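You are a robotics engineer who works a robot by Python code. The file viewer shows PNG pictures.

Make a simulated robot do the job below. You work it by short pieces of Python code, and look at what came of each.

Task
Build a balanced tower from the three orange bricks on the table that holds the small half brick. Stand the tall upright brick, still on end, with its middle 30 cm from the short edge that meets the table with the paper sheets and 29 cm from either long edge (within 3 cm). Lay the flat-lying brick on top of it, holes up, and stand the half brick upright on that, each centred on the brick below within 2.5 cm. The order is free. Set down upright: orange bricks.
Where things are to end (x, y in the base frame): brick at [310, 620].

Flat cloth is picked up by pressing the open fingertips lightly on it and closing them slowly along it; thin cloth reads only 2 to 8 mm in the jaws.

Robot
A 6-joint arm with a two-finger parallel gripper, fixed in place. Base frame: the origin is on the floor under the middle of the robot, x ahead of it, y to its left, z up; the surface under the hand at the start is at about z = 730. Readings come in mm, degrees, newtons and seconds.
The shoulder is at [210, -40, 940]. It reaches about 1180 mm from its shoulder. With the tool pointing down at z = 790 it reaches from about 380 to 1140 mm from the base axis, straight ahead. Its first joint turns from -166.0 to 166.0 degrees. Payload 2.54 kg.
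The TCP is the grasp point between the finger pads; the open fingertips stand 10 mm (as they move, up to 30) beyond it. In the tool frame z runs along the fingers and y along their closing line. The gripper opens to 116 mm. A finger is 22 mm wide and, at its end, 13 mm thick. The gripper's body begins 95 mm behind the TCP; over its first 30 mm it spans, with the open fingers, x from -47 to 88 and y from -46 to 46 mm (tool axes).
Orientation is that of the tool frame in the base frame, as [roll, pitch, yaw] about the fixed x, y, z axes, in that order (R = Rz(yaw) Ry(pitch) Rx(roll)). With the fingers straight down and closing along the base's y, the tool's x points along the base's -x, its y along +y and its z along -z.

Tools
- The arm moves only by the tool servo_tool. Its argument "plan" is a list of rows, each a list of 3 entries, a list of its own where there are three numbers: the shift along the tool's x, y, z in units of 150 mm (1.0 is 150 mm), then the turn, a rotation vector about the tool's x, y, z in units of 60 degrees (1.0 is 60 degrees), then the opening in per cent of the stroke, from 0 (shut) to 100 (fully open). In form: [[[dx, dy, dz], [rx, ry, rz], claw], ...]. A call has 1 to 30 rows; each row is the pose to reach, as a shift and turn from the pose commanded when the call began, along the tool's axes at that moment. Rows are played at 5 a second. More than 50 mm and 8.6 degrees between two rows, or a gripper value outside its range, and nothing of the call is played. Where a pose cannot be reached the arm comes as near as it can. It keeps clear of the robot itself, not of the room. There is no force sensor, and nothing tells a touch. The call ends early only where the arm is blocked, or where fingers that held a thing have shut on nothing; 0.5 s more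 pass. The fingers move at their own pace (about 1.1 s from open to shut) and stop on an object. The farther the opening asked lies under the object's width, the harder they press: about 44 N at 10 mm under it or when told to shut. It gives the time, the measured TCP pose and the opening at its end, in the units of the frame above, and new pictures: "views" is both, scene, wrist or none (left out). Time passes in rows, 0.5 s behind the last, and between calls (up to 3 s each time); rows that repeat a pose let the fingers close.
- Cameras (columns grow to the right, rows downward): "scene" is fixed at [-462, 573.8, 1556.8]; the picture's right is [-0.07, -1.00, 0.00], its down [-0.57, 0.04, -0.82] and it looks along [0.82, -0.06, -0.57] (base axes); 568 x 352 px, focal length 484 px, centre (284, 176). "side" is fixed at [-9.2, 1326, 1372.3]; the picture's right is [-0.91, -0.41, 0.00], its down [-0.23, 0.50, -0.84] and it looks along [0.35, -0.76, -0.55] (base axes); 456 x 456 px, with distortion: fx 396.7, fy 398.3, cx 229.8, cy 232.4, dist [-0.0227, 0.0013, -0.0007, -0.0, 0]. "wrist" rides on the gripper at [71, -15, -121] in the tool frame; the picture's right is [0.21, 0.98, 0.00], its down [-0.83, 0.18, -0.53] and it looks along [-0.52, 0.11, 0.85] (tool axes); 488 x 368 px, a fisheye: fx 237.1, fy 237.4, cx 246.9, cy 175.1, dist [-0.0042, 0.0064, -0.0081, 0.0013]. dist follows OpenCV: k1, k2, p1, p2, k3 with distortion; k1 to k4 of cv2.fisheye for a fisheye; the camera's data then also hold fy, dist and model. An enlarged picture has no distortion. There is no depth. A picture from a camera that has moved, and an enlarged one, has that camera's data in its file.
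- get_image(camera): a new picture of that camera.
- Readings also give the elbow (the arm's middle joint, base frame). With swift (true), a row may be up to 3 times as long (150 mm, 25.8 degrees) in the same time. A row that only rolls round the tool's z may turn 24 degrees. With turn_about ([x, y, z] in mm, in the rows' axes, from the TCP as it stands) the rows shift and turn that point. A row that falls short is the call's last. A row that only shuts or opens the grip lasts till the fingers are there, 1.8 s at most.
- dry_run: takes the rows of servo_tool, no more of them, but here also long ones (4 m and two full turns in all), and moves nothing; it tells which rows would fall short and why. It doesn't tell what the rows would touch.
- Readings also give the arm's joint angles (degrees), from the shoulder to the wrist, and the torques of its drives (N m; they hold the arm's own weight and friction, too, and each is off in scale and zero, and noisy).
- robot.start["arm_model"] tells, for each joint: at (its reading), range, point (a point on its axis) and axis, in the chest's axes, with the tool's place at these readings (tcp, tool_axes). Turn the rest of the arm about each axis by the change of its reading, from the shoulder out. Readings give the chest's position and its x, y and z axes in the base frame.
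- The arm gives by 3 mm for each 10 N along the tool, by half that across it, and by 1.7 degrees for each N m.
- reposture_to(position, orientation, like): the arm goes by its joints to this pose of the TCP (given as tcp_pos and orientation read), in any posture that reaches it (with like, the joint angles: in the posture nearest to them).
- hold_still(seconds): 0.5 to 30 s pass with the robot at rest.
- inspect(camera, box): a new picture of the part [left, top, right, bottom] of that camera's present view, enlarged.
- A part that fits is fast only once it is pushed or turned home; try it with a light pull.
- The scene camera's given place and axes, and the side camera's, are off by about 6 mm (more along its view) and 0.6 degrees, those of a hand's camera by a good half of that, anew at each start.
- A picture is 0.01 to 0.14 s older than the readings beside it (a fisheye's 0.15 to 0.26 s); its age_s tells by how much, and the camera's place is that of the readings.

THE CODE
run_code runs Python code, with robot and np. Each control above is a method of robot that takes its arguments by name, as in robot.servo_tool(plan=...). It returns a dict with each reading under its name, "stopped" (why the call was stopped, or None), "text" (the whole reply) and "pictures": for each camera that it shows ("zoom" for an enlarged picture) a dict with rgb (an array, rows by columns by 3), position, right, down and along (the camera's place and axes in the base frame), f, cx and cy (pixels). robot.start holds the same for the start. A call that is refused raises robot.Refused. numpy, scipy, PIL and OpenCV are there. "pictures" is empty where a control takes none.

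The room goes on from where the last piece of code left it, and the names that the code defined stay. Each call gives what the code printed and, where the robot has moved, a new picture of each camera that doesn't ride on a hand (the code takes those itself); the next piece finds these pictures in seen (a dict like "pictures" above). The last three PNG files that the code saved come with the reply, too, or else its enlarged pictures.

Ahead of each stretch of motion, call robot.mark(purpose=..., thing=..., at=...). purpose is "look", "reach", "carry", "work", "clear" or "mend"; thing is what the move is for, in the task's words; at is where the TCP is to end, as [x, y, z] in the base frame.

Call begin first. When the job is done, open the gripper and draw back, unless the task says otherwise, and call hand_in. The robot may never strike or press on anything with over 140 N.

Request:
begin()

```text
The code runs in /workdir/runs/start0.
clock: 0.0
tcp_pos: [387.7, 175.7, 1171.6]
orientation: [179.9, 0.0, -180.0]
opening: 116.2
joint angles: [-50.7, -27.8, 0.0, 77.8, 0.0, 90.0, 50.6]
joint torques: [-1.08, -3.34, -0.34, -22.24, -0.08, -0.23, -0.06]
elbow: [80.4, -201.9, 1335.7]
chest position: [211.0, -0.4, 939.1]
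chest axes: [[1.0, 0.0, -0.0005], [0.0, 1.0, 0.0001], [0.0005, -0.0001, 1.0]]
at 0 s; pictures: scene, side
```

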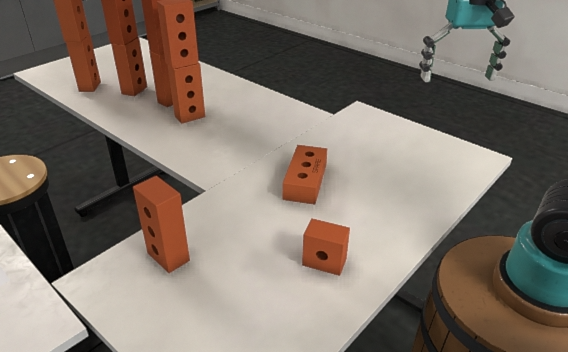

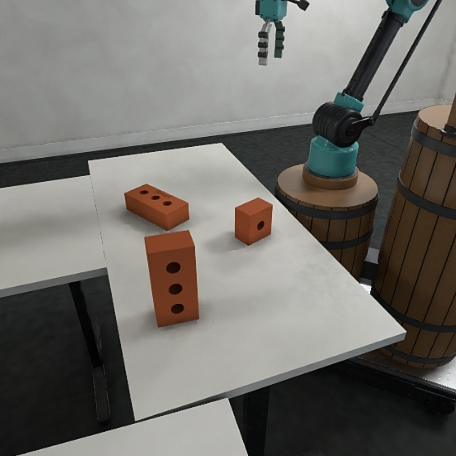

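```python
print(robot.start.keys())
print(robot.start['text'])
print(robot.start['arm_model'])
for k,p in robot.start['pictures'].items():
    print(k,{a:b for a,b in p.items() if a!='rgb'})
from PIL import Image
w=robot.get_image(camera='wrist')
print(w['text'])
for k,p in w['pictures'].items():
    print(k,{a:b for a,b in p.items() if a!='rgb'})
    Image.fromarray(p['rgb']).resize((976,736),Image.LANCZOS).save('w0.png')
for k,p in robot.start['pictures'].items():
    Image.fromarray(p['rgb']).resize((p['rgb'].shape[1]*2,p['rgb'].shape[0]*2),Image.LANCZOS).save(k+'0.png')
```

```text
dict_keys(['stopped', 'text', 'clock', 'tcp_pos', 'orientation', 'opening', 'joint angles', 'joint torques', 'elbow', 'chest position', 'chest axes', 'pictures', 'arm_model'])
clock: 0.0
tcp_pos: [387.7, 175.7, 1171.6]
orientation: [179.9, 0.0, -180.0]
opening: 116.2
joint angles: [-50.7, -27.8, 0.0, 77.8, 0.0, 90.0, 50.6]
joint torques: [-1.08, -3.34, -0.34, -22.24, -0.08, -0.23, -0.06]
elbow: [80.4, -201.9, 1335.7]
chest position: [211.0, -0.4, 939.1]
chest axes: [[1.0, 0.0, -0.0005], [0.0, 1.0, 0.0001], [0.0005, -0.0001, 1.0]]
{'at': [-50.65, -27.81, 0.0, 77.76, 0.03, 89.97, 50.64], 'range': [[-164.0, 164.0], [-52.0, 84.0], [0.0, 0.0], [28.0, 167.0], [-164.0, 164.0], [-115.0, 115.0], [-172.0, 172.0]], 'point': [[-0.4, -39.9, -159.2], [-0.4, -39.9, 0.8], [-40.0, -88.0, 118.9], [-132.3, -200.4, 394.5], [112.3, 98.0, 478.3], [175.7, 175.3, 478.3], [175.7, 175.3, 413.3]], 'axis': [[0.0005, -0.0001, -1.0], [0.0, 0.0, 0.0], [0.0, 0.0, 0.0], [0.0, 0.0, 0.0], [0.634, 0.7733, 0.0002], [-0.7733, 0.634, 0.0001], [0.0004, 0.0007, -1.0]], 'slides': [False, False, False, False, False, False, False], 'tcp': [175.8, 175.5, 233.3], 'tool_axes': [[-1.0, -0.0002, -0.0004], [-0.0002, 1.0, 0.0007], [0.0004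, 0.0007, -1.0]]}
scene {'position': array([-462. ,  573.8, 1556.8]), 'right': array([-0.0701, -0.9975,  0.    ]), 'down': array([-0.5733,  0.0403, -0.8184]), 'along': array([ 0.8163, -0.0574, -0.5747]), 'f': 483.6, 'cx': 284.0, 'cy': 176.0, 'age_s': 0.065}
wrist {'position': array([ 316.6,  159.2, 1293.7]), 'right': array([-2.146e-01,  9.767e-01, -1.000e-04]), 'down': array([0.8248, 0.1813, 0.5356]), 'along': array([ 0.5232,  0.1149, -0.8444]), 'f': 237.1, 'cx': 246.9, 'cy': 175.1, 'fy': 237.4, 'dist': array([-0.0042,  0.0064, -0.0081,  0.0013]), 'model': 'fisheye', 'age_s': 0.229}
side {'position': array([  -9.2, 1326. , 1372.3]), 'right': array([-0.9101, -0.4143,  0.    ]), 'down': array([-0.2271,  0.4988, -0.8365]), 'along': array([ 0.3466, -0.7613, -0.548 ]), 'f': 396.7, 'cx': 229.8, 'cy': 232.4, 'fy': 398.3, 'dist': array([-0.0227,  0.0013, -0.0007, -0.    ,  0.    ]), 'model': 'radial', 'age_s': 0.101}
taken
wrist {'position': array([ 316.6,  159.2, 1293.7]), 'right': array([-2.146e-01,  9.767e-01, -1.000e-04]), 'down': array([0.8248, 0.1813, 0.5356]), 'along': array([ 0.5232,  0.1149, -0.8444]), 'f': 237.1, 'cx': 246.9, 'cy': 175.1, 'fy': 237.4, 'dist': array([-0.0042,  0.0064, -0.0081,  0.0013]), 'model': 'fisheye', 'age_s': 0.229}
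at 0 s; pictures: scene0.png, wrist0.png, side0.png
```

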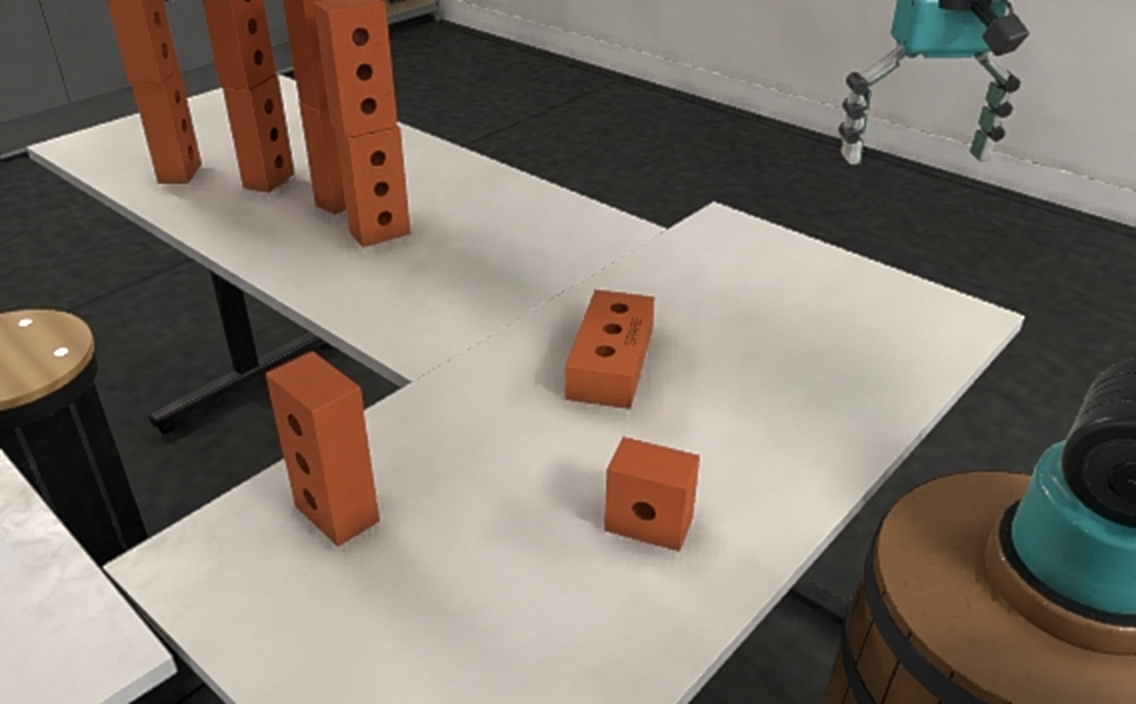

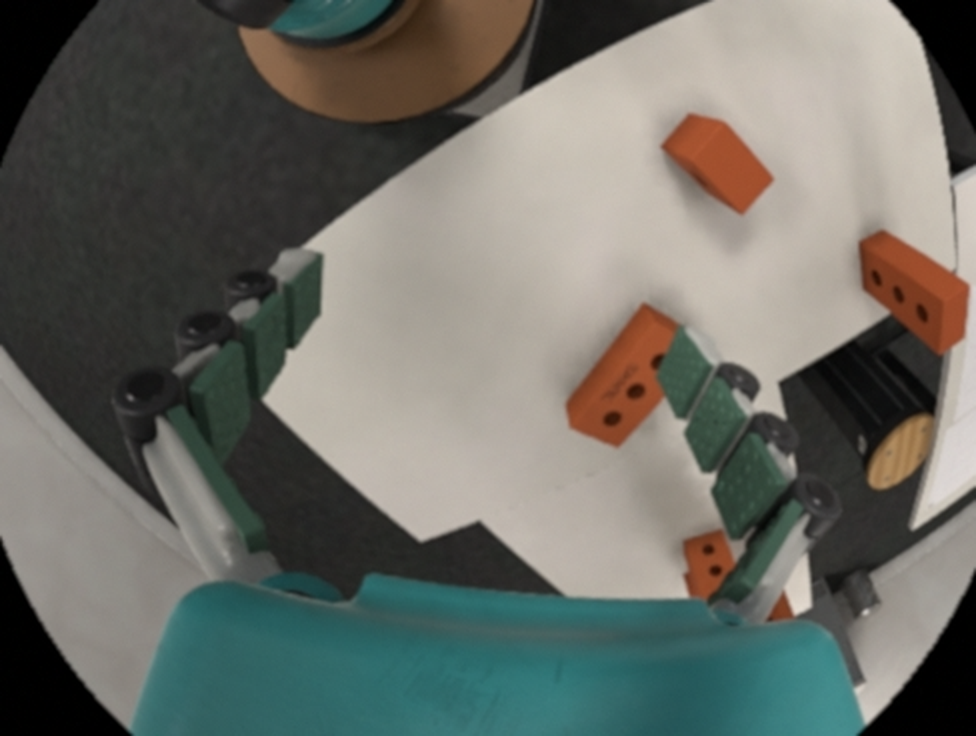

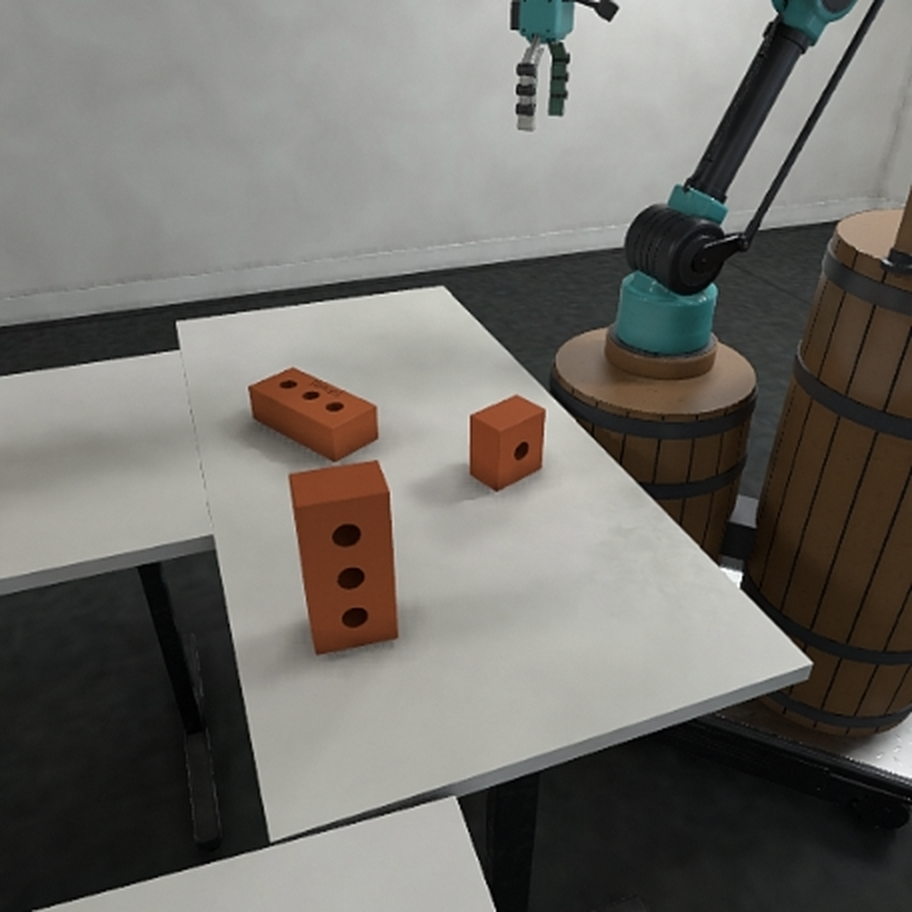

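```python
Z={}
def zoom(name,cam,box):
    r=robot.inspect(camera=cam,box=box)
    p=r['pictures']['zoom']; Z[name]=p
    print(name,p['rgb'].shape,{a:b for a,b in p.items() if a!='rgb'})
    return p
def save(name,p,s=2):
    Image.fromarray(p['rgb']).resize((int(p['rgb'].shape[1]*s),int(p['rgb'].shape[0]*s)),Image.BICUBIC).save(name+'.png')
zoom('sc_tall','scene',[110,170,220,280]);zoom('sc_flat','scene',[265,135,345,215]);zoom('sc_half','scene',[290,210,365,285])
for n in ['sc_tall','sc_flat','sc_half']: save(n,Z[n])
```

```text
sc_tall (352, 568, 3) {'position': array([-462. ,  573.8, 1556.8]), 'right': array([-0.0701, -0.9975,  0.    ]), 'down': array([-0.5733,  0.0403, -0.8184]), 'along': array([ 0.8163, -0.0574, -0.5747]), 'f': 1547.4, 'cx': 664.8, 'cy': 19.2, 'age_s': 0.065}
sc_flat (352, 568, 3) {'position': array([-462. ,  573.8, 1556.8]), 'right': array([-0.0701, -0.9975,  0.    ]), 'down': array([-0.5733,  0.0403, -0.8184]), 'along': array([ 0.8163, -0.0574, -0.5747]), 'f': 2127.6, 'cx': 191.6, 'cy': 180.4, 'age_s': 0.065}
sc_half (352, 568, 3) {'position': array([-462. ,  573.8, 1556.8]), 'right': array([-0.0701, -0.9975,  0.    ]), 'down': array([-0.5733,  0.0403, -0.8184]), 'along': array([ 0.8163, -0.0574, -0.5747]), 'f': 2269.5, 'cx': 79.8, 'cy': -159.6, 'age_s': 0.065}
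at 0 s; pictures: sc_tall.png, sc_flat.png, sc_half.png
```

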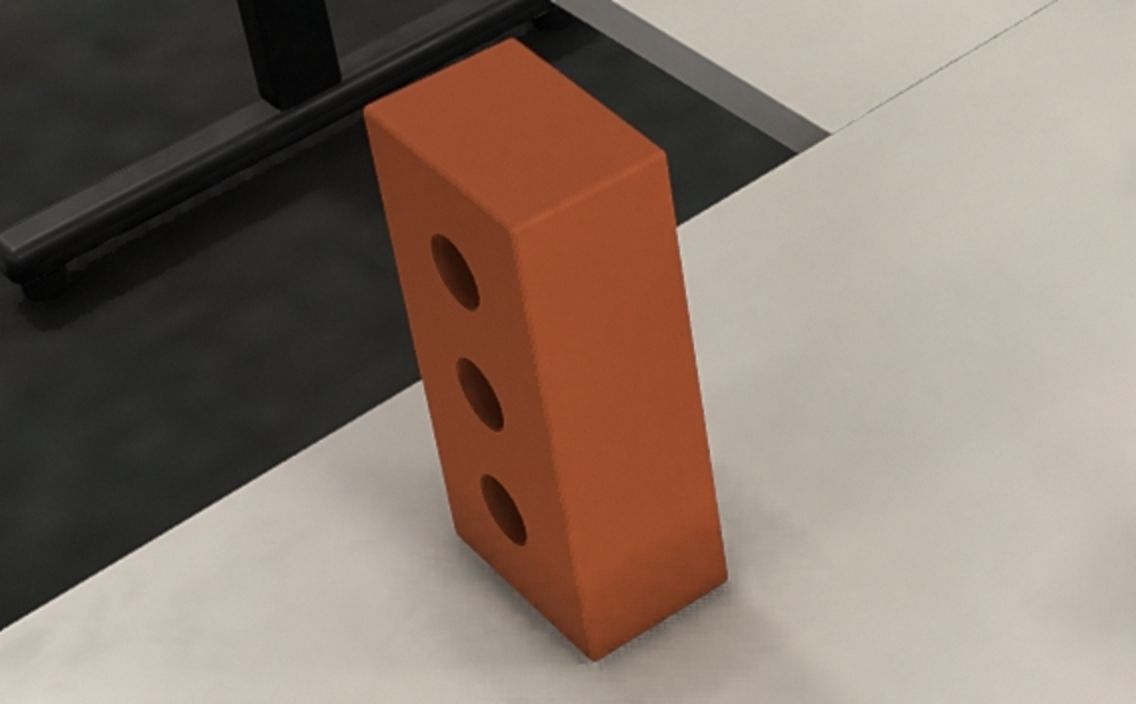

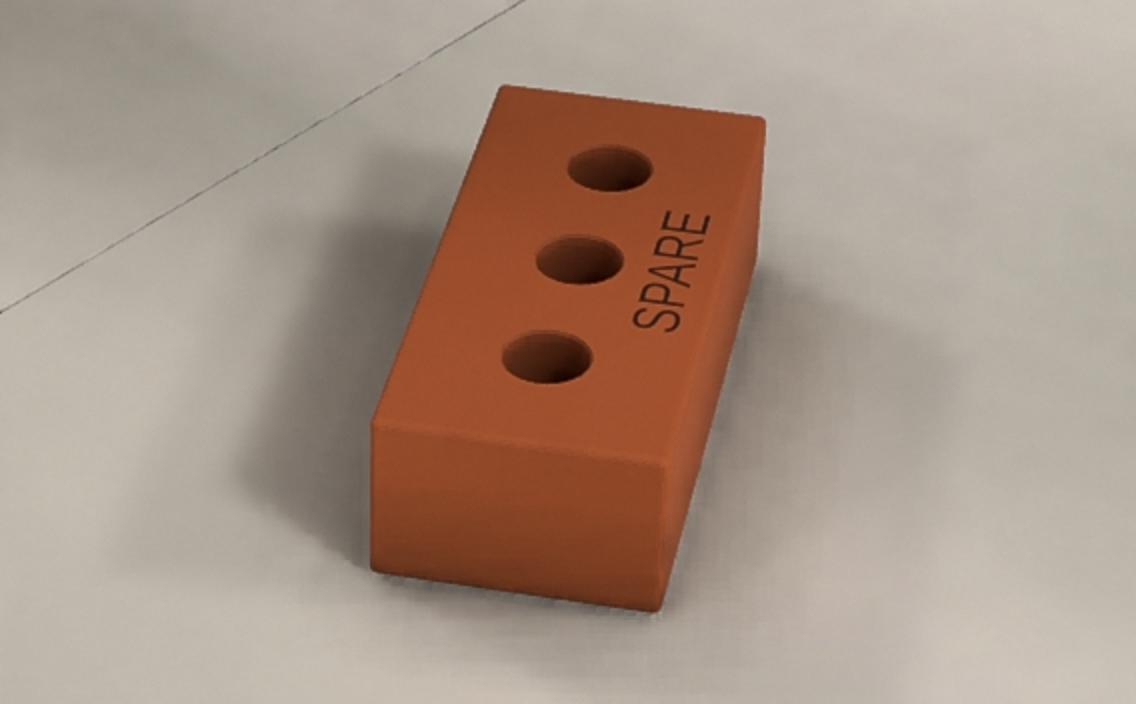

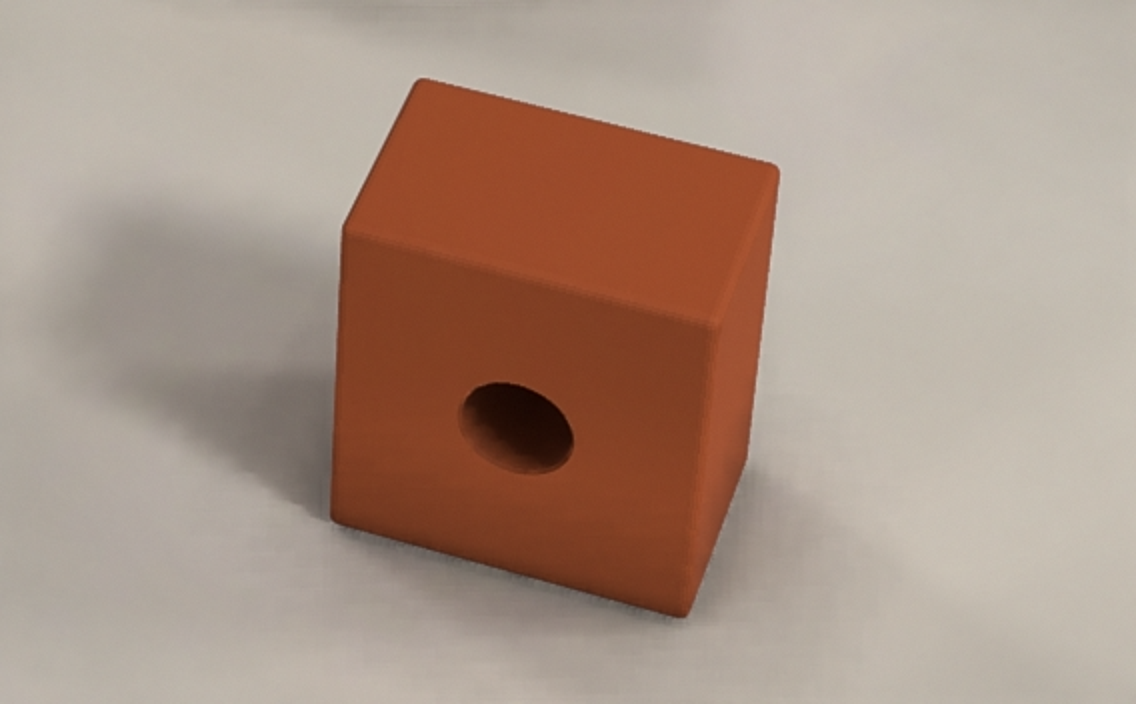

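```python
zoom('si_tall','side',[115,222,230,337]);zoom('si_flat','side',[117,167,197,247]);zoom('si_half','side',[215,183,291,259])
for n in ['si_tall','si_flat','si_half']: save(n,Z[n])
```

```text
si_tall (456, 456, 3) {'position': array([  -9.2, 1326. , 1372.3]), 'right': array([-0.9101, -0.4143,  0.    ]), 'down': array([-0.2271,  0.4988, -0.8365]), 'along': array([ 0.3466, -0.7613, -0.548 ]), 'f': 1567.8, 'cx': 455.3, 'cy': 41.6, 'age_s': 0.101}
si_flat (456, 456, 3) {'position': array([  -9.2, 1326. , 1372.3]), 'right': array([-0.9101, -0.4143,  0.    ]), 'down': array([-0.2271,  0.4988, -0.8365]), 'along': array([ 0.3466, -0.7613, -0.548 ]), 'f': 2253.9, 'cx': 642.2, 'cy': 371.9, 'age_s': 0.101}
si_half (456, 456, 3) {'position': array([  -9.2, 1326. , 1372.3]), 'right': array([-0.9101, -0.4143,  0.    ]), 'down': array([-0.2271,  0.4988, -0.8365]), 'along': array([ 0.3466, -0.7613, -0.548 ]), 'f': 2379.1, 'cx': 88.9, 'cy': 296.0, 'age_s': 0.101}
at 0 s; pictures: si_tall.png, si_flat.png, si_half.png
```

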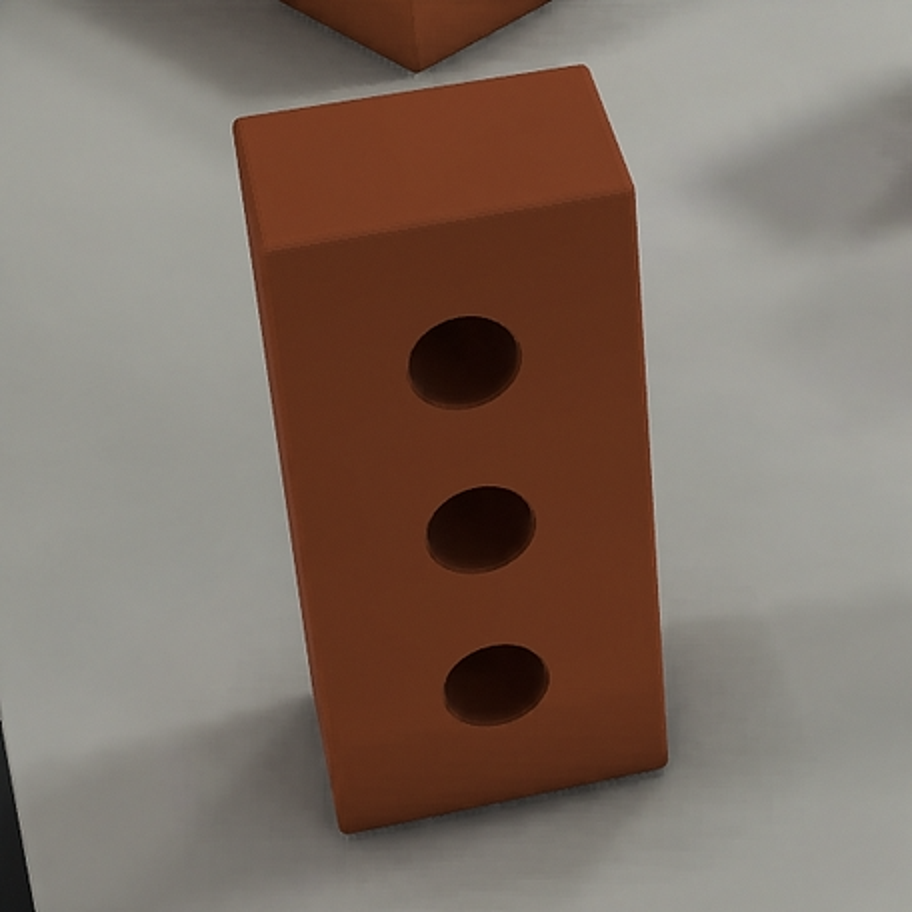

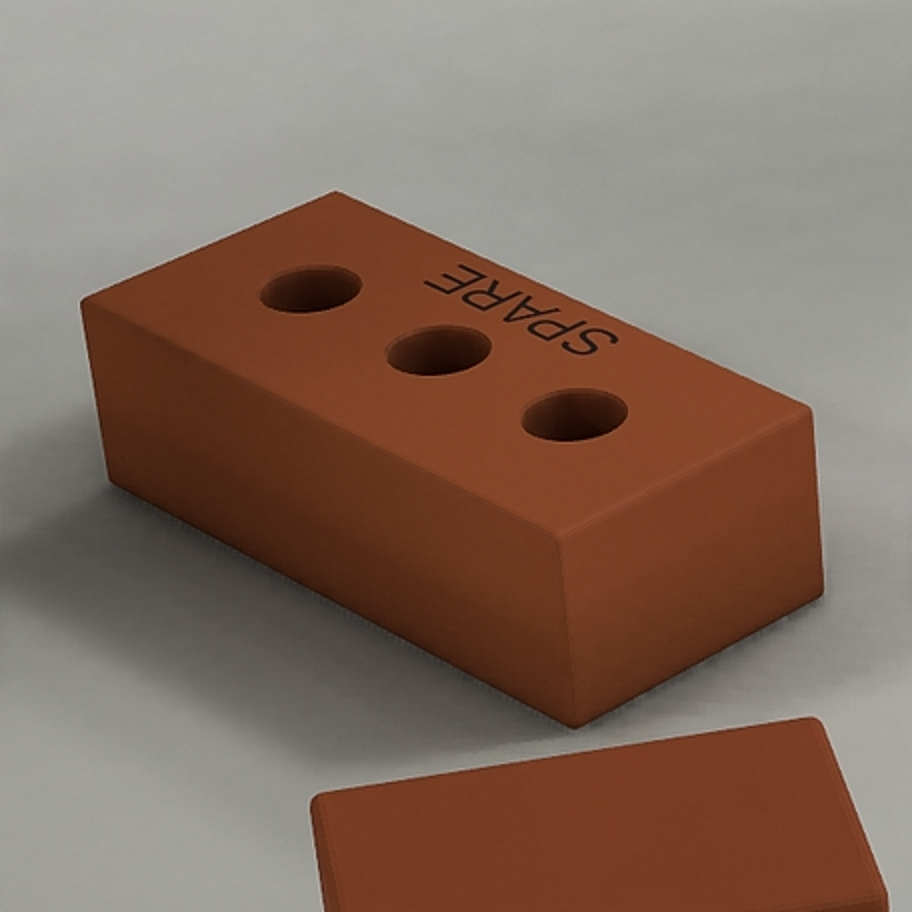

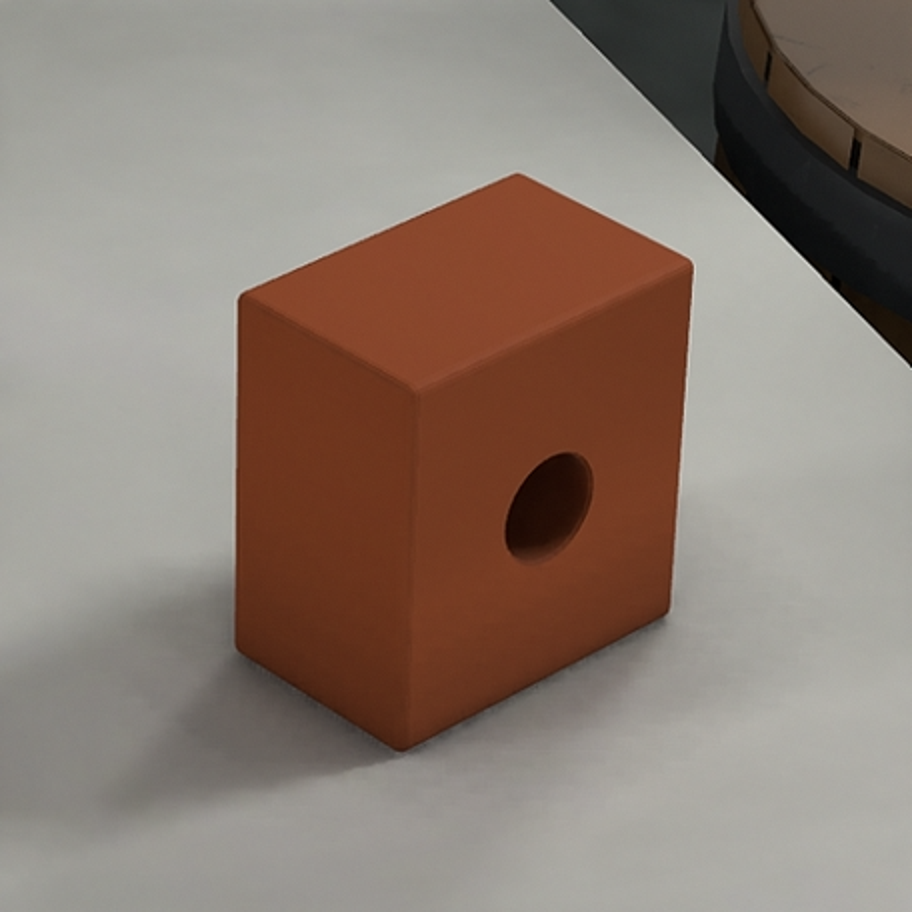

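```python
import cv2
from scipy.spatial.transform import Rotation as Rot
np.set_printoptions(precision=1,suppress=True,linewidth=160)
def ray(p,u,v):
    x=(u-p['cx'])/p['f']; y=(v-p['cy'])/p.get('fy',p['f'])
    if p.get('model')=='fisheye':
        q=cv2.fisheye.undistortPoints(np.array([[[x,y]]],float),np.eye(3),np.array(p['dist'],float))[0,0]; x,y=q
    elif p.get('model')=='radial':
        q=cv2.undistortPoints(np.array([[[x,y]]],float),np.eye(3),np.array(p['dist'],float))[0,0]; x,y=q
    d=x*p['right']+y*p['down']+p['along']
    return np.array(p['position'],float),d/np.linalg.norm(d)
def tri(rs):
    A=np.zeros((3,3));b=np.zeros(3)
    for o,d in rs:
        M=np.eye(3)-np.outer(d,d);A+=M;b+=M@o
    X=np.linalg.solve(A,b)
    return X,[round(float(np.linalg.norm(np.cross(X-o,d))),1) for o,d in rs]
def onz(r,z):
    o,d=r; return o+d*(z-o[2])/d[2]
pts={'tall':[((363,107),(265,253)),((514,232),(635,190)),((667,152),(587,63)),((513,36),(232,120)),((455,533),(341,836)),((595,663),(669,766))],
'flat':[((501,84),(79,300)),((767,117),(336,190)),((668,466),(812,408)),((371,421),(560,540)),((370,571),(577,731)),((660,613),(825,596))],
'half':[((420,77),(238,294)),((781,166),(518,172)),((715,326),(695,262)),((342,229),(416,392)),((330,521),(402,753)),((688,620),(670,613))]}
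for k,L in pts.items():
    print(k)
    for a,b in L:
        print(tri([ray(Z['sc_'+k],a[0]/2,a[1]/2),ray(Z['si_'+k],b[0]/2,b[1]/2)]))
zoom('sc_c1','scene',[20,255,110,311]);zoom('sc_c2','scene',[315,80,405,136]);zoom('sc_c3','scene',[460,130,550,186])
for n in ['sc_c1','sc_c2','sc_c3']: save(n,Z[n])
```

```text
tall
(array([386. , 839.5, 936.5]), [9.4, 9.4])
(array([318. , 780.1, 935.4]), [8.3, 8.3])
(array([356.3, 735.6, 936. ]), [8.2, 8.2])
(array([425.7, 795.4, 936.1]), [8.9, 8.9])
(array([386.4, 841.5, 741. ]), [9.0, 9.0])
(array([317.4, 781.9, 740.8]), [8.7, 8.7])
flat
(array([762.5, 448.4, 796.6]), [9.0, 9.0])
(array([736.9, 361.1, 796. ]), [8.5, 8.5])
(array([545.8, 418.8, 795.6]), [7.6, 7.6])
(array([570. , 506.1, 797.4]), [9.0, 9.0])
(array([570.5, 506.6, 739.9]), [9.0, 9.0])
(array([545.8, 419.3, 738.4]), [8.6, 8.6])
half
(array([377.2, 452.3, 836. ]), [7.3, 7.3])
(array([339.8, 370.1, 835.5]), [6.9, 6.9])
(array([286.2, 395.3, 835.8]), [6.7, 6.7])
(array([323.2, 477.1, 836.6]), [7.3, 7.3])
(array([323.8, 478.1, 739.5]), [7.8, 7.8])
(array([287. , 395.1, 738.2]), [7.3, 7.3])
sc_c1 (352, 568, 3) {'position': array([-462. ,  573.8, 1556.8]), 'right': array([-0.1, -1. ,  0. ]), 'down': array([-0.6,  0. , -0.8]), 'along': array([ 0.8, -0.1, -0.6]), 'f': 3039.5, 'cx': 1660.6, 'cy': -496.6, 'age_s': 0.065}
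sc_c2 (352, 568, 3) {'position': array([-462. ,  573.8, 1556.8]), 'right': array([-0.1, -1. ,  0. ]), 'down': array([-0.6,  0. , -0.8]), 'along': array([ 0.8, -0.1, -0.6]), 'f': 3039.5, 'cx': -193.7, 'cy': 603.4, 'age_s': 0.065}
sc_c3 (352, 568, 3) {'position': array([-462. ,  573.8, 1556.8]), 'right': array([-0.1, -1. ,  0. ]), 'down': array([-0.6,  0. , -0.8]), 'along': array([ 0.8, -0.1, -0.6]), 'f': 3039.5, 'cx': -1105.1, 'cy': 289.1, 'age_s': 0.065}
at 0 s; pictures: sc_c1.png, sc_c2.png, sc_c3.png
```

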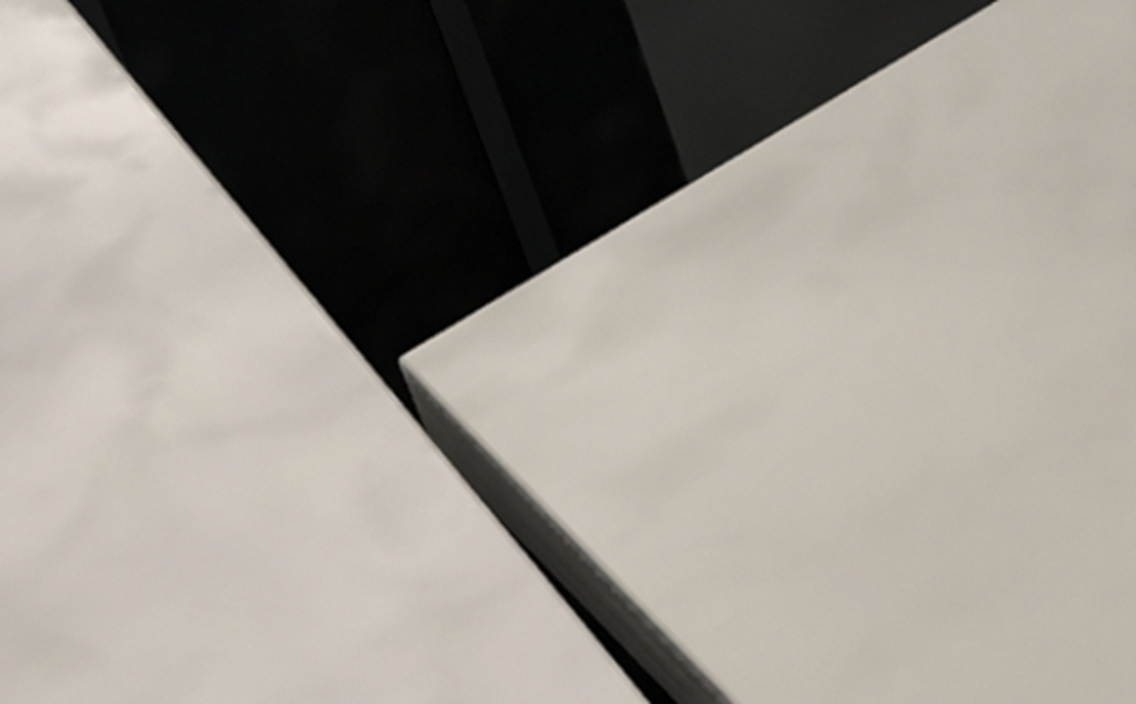

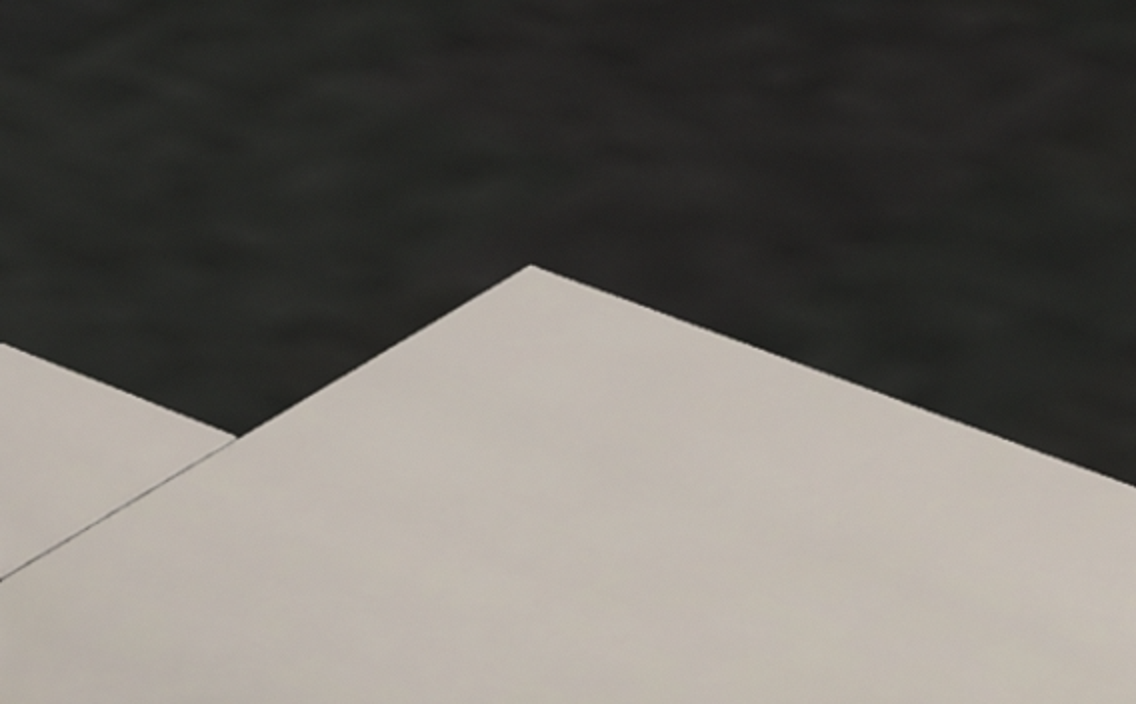

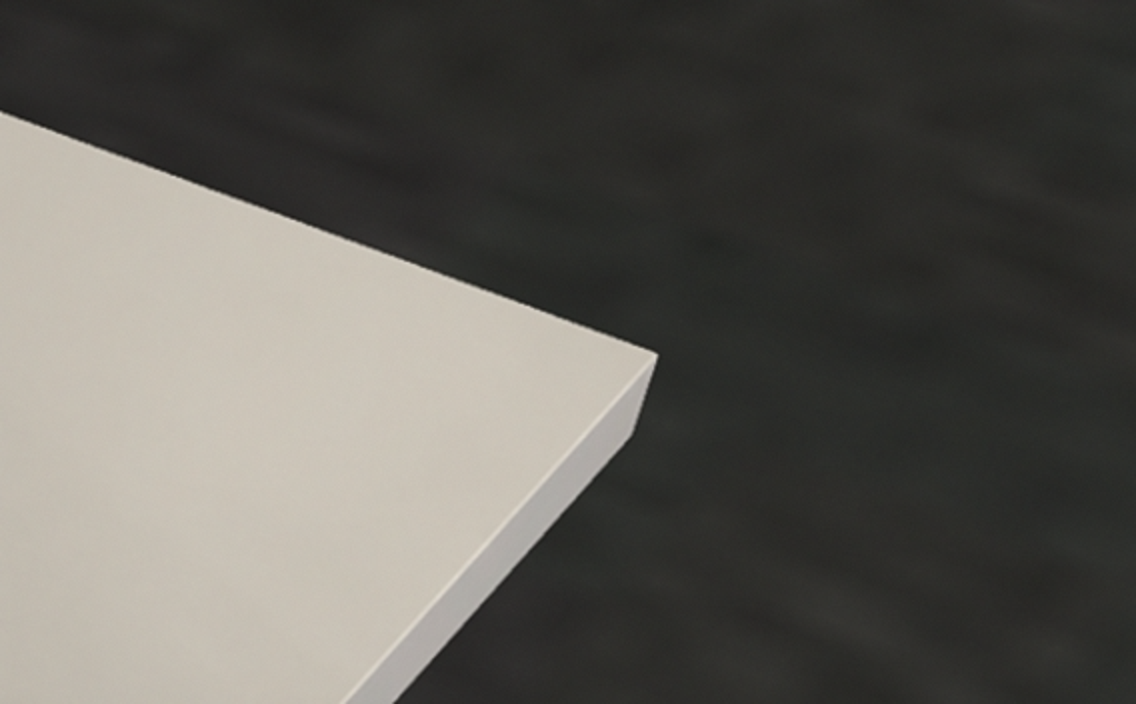

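```python
zoom('si_c1','side',[100,380,176,456]);zoom('si_c2','side',[55,130,131,206]);zoom('si_c3','side',[185,110,261,186]);zoom('si_c4','side',[360,295,436,371])
im=np.vstack([np.hstack([Z['si_c1']['rgb'],Z['si_c2']['rgb']]),np.hstack([Z['si_c3']['rgb'],Z['si_c4']['rgb']])])
Image.fromarray(im).save('corners.png')
zoom('sc_h','scene',[400,0,540,90]);zoom('si_h','side',[230,0,316,86])
save('sc_h',Z['sc_h']);save('si_h',Z['si_h'])
```

```text
si_c1 (456, 456, 3) {'position': array([  -9.2, 1326. , 1372.3]), 'right': array([-0.9, -0.4,  0. ]), 'down': array([-0.2,  0.5, -0.8]), 'along': array([ 0.3, -0.8, -0.5]), 'f': 2333.3, 'cx': 772.3, 'cy': -868.3, 'age_s': 0.101}
si_c2 (456, 456, 3) {'position': array([  -9.2, 1326. , 1372.3]), 'right': array([-0.9, -0.4,  0. ]), 'down': array([-0.2,  0.5, -0.8]), 'along': array([ 0.3, -0.8, -0.5]), 'f': 2353.5, 'cx': 1042.6, 'cy': 610.0, 'age_s': 0.101}
si_c3 (456, 456, 3) {'position': array([  -9.2, 1326. , 1372.3]), 'right': array([-0.9, -0.4,  0. ]), 'down': array([-0.2,  0.5, -0.8]), 'along': array([ 0.3, -0.8, -0.5]), 'f': 2376.5, 'cx': 268.8, 'cy': 732.1, 'age_s': 0.101}
si_c4 (456, 456, 3) {'position': array([  -9.2, 1326. , 1372.3]), 'right': array([-0.9, -0.4,  0. ]), 'down': array([-0.2,  0.5, -0.8]), 'along': array([ 0.3, -0.8, -0.5]), 'f': 2333.3, 'cx': -768.4, 'cy': -366.4, 'age_s': 0.101}
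sc_h (352, 568, 3) {'position': array([-462. ,  573.8, 1556.8]), 'right': array([-0.1, -1. ,  0. ]), 'down': array([-0.6,  0. , -0.8]), 'along': array([ 0.8, -0.1, -0.6]), 'f': 1891.2, 'cx': -443.5, 'cy': 688.4, 'age_s': 0.065}
si_h (456, 456, 3) {'position': array([  -9.2, 1326. , 1372.3]), 'right': array([-0.9, -0.4,  0. ]), 'down': array([-0.2,  0.5, -0.8]), 'along': array([ 0.3, -0.8, -0.5]), 'f': 2078.0, 'cx': -0.1, 'cy': 1221.2, 'age_s': 0.101}
at 0 s; pictures: corners.png, sc_h.png, si_h.png
```

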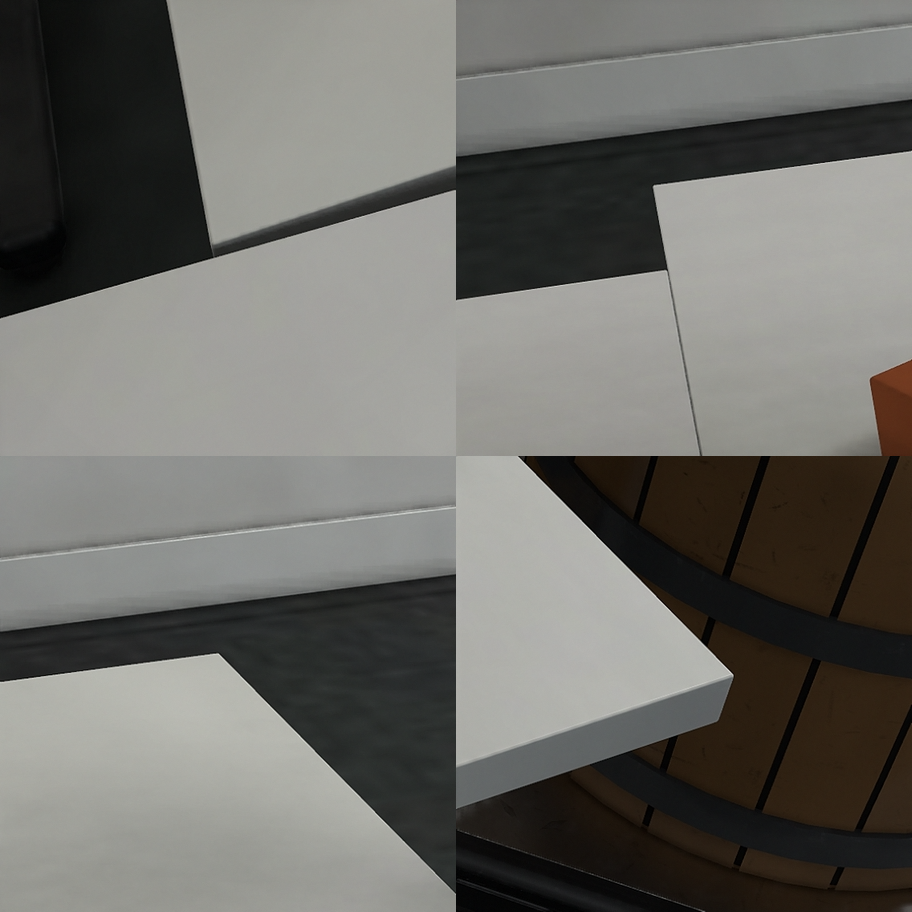

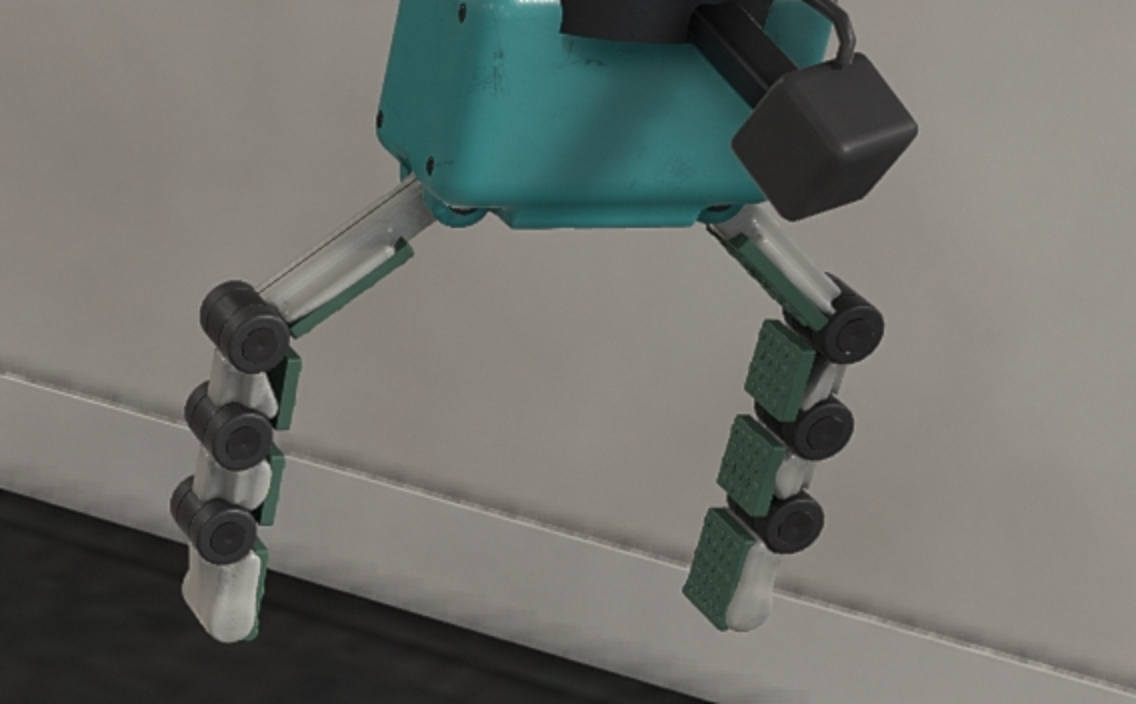

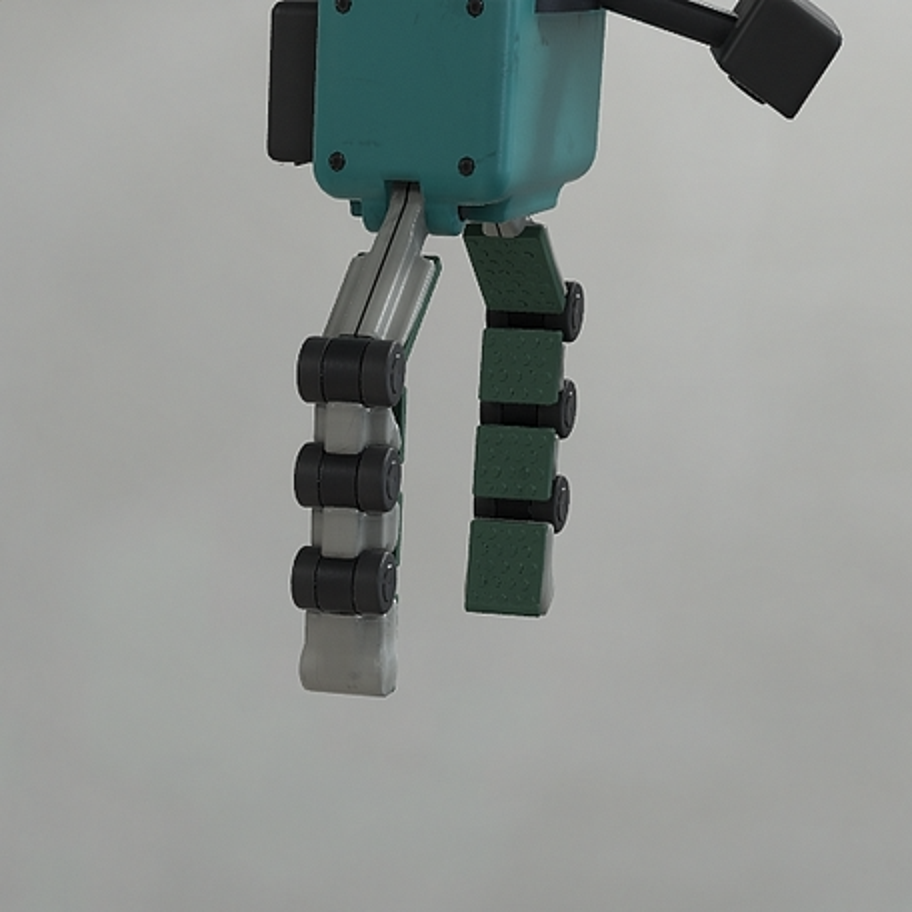

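```python
np.set_printoptions(precision=3,suppress=True,linewidth=160)
zoom('w_half','wrist',[320,45,400,115]);zoom('w_flat','wrist',[270,140,360,230]);zoom('w_tall','wrist',[415,105,488,185])
for n in ['w_half','w_flat','w_tall']: save(n,Z[n])
```

```text
w_half (488, 488, 3) {'position': array([ 316.6,  159.2, 1293.7]), 'right': array([-0.215,  0.977, -0.   ]), 'down': array([0.825, 0.181, 0.536]), 'along': array([ 0.523,  0.115, -0.844]), 'f': 903.7, 'cx': -294.9, 'cy': 696.8, 'age_s': 0.229}
w_flat (488, 488, 3) {'position': array([ 316.6,  159.2, 1293.7]), 'right': array([-0.215,  0.977, -0.   ]), 'down': array([0.825, 0.181, 0.536]), 'along': array([ 0.523,  0.115, -0.844]), 'f': 1134.9, 'cx': -111.2, 'cy': 190.2, 'age_s': 0.229}
w_tall (488, 488, 3) {'position': array([ 316.6,  159.2, 1293.7]), 'right': array([-0.215,  0.977, -0.   ]), 'down': array([0.825, 0.181, 0.536]), 'along': array([ 0.523,  0.115, -0.844]), 'f': 557.4, 'cx': -479.6, 'cy': 365.7, 'age_s': 0.229}
at 0 s; pictures: w_half.png, w_flat.png, w_tall.png
```

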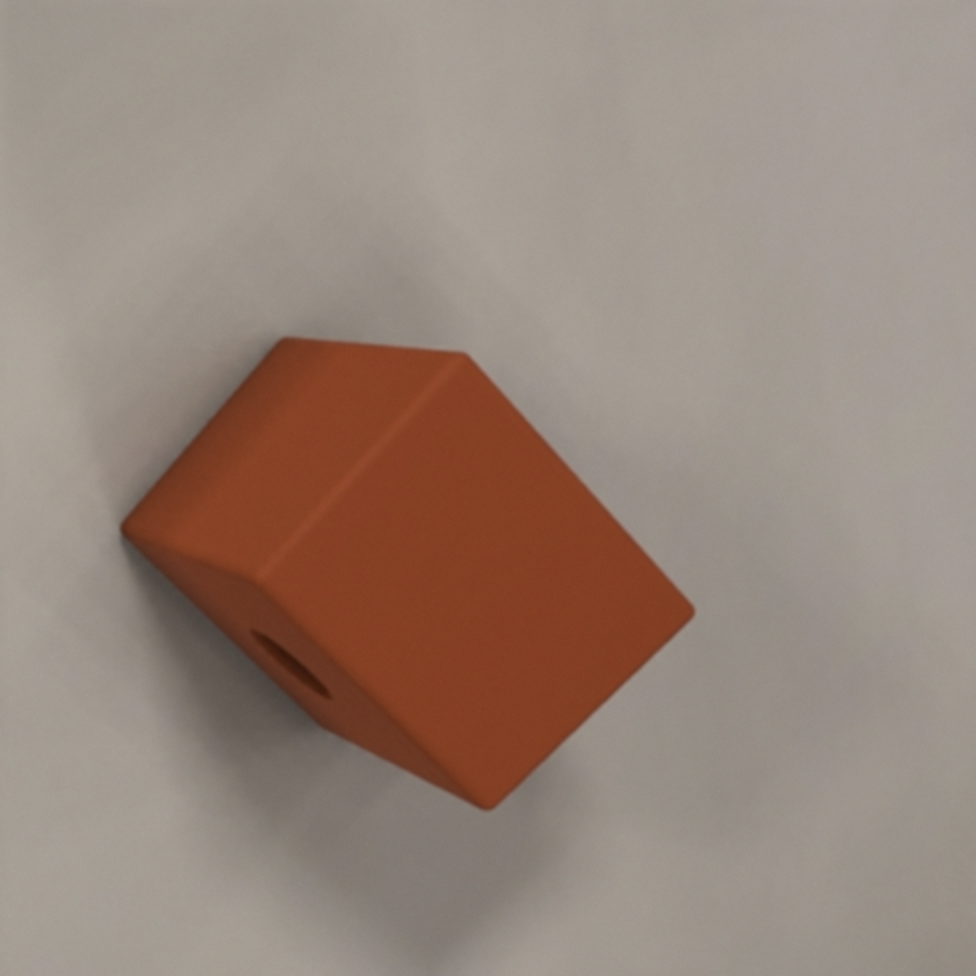

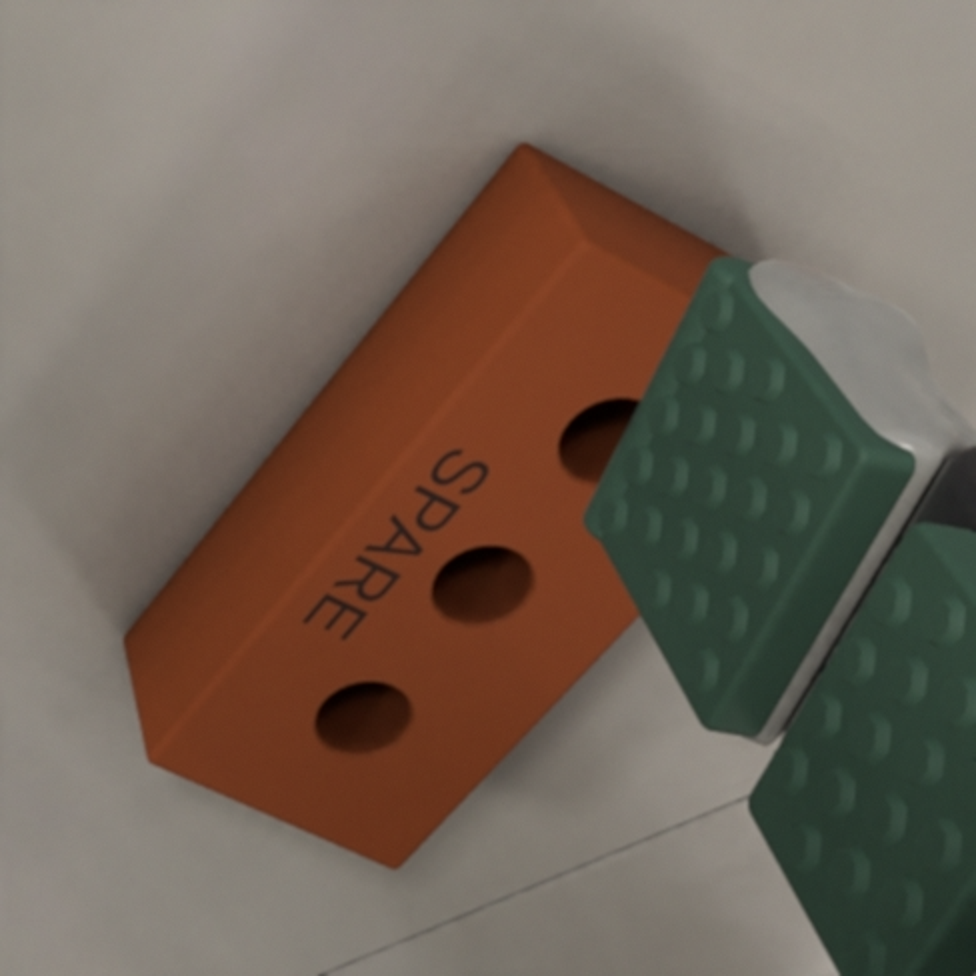

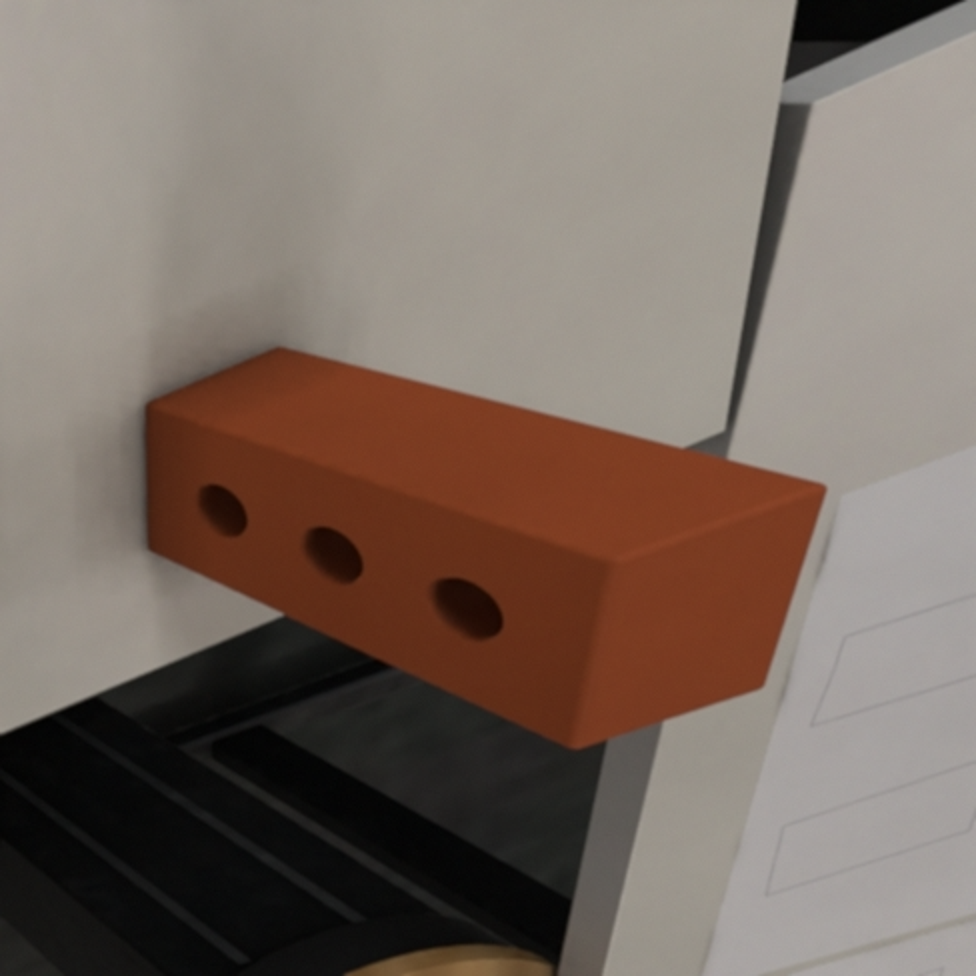

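```python
zoom('w_f1','wrist',[100,110,200,215]);zoom('w_c2','wrist',[185,235,265,295])
for n in ['w_f1','w_c2']: save(n,Z[n])
```

```text
w_f1 (488, 488, 3) {'position': array([ 316.6,  159.2, 1293.7]), 'right': array([-0.215,  0.977, -0.   ]), 'down': array([0.825, 0.181, 0.536]), 'along': array([ 0.523,  0.115, -0.844]), 'f': 910.2, 'cx': 670.4, 'cy': 302.9, 'age_s': 0.229}
w_c2 (488, 488, 3) {'position': array([ 316.6,  159.2, 1293.7]), 'right': array([-0.215,  0.977, -0.   ]), 'down': array([0.825, 0.181, 0.536]), 'along': array([ 0.523,  0.115, -0.844]), 'f': 1292.7, 'cx': 379.2, 'cy': -290.3, 'age_s': 0.229}
at 0 s; pictures: w_f1.png, w_c2.png
```

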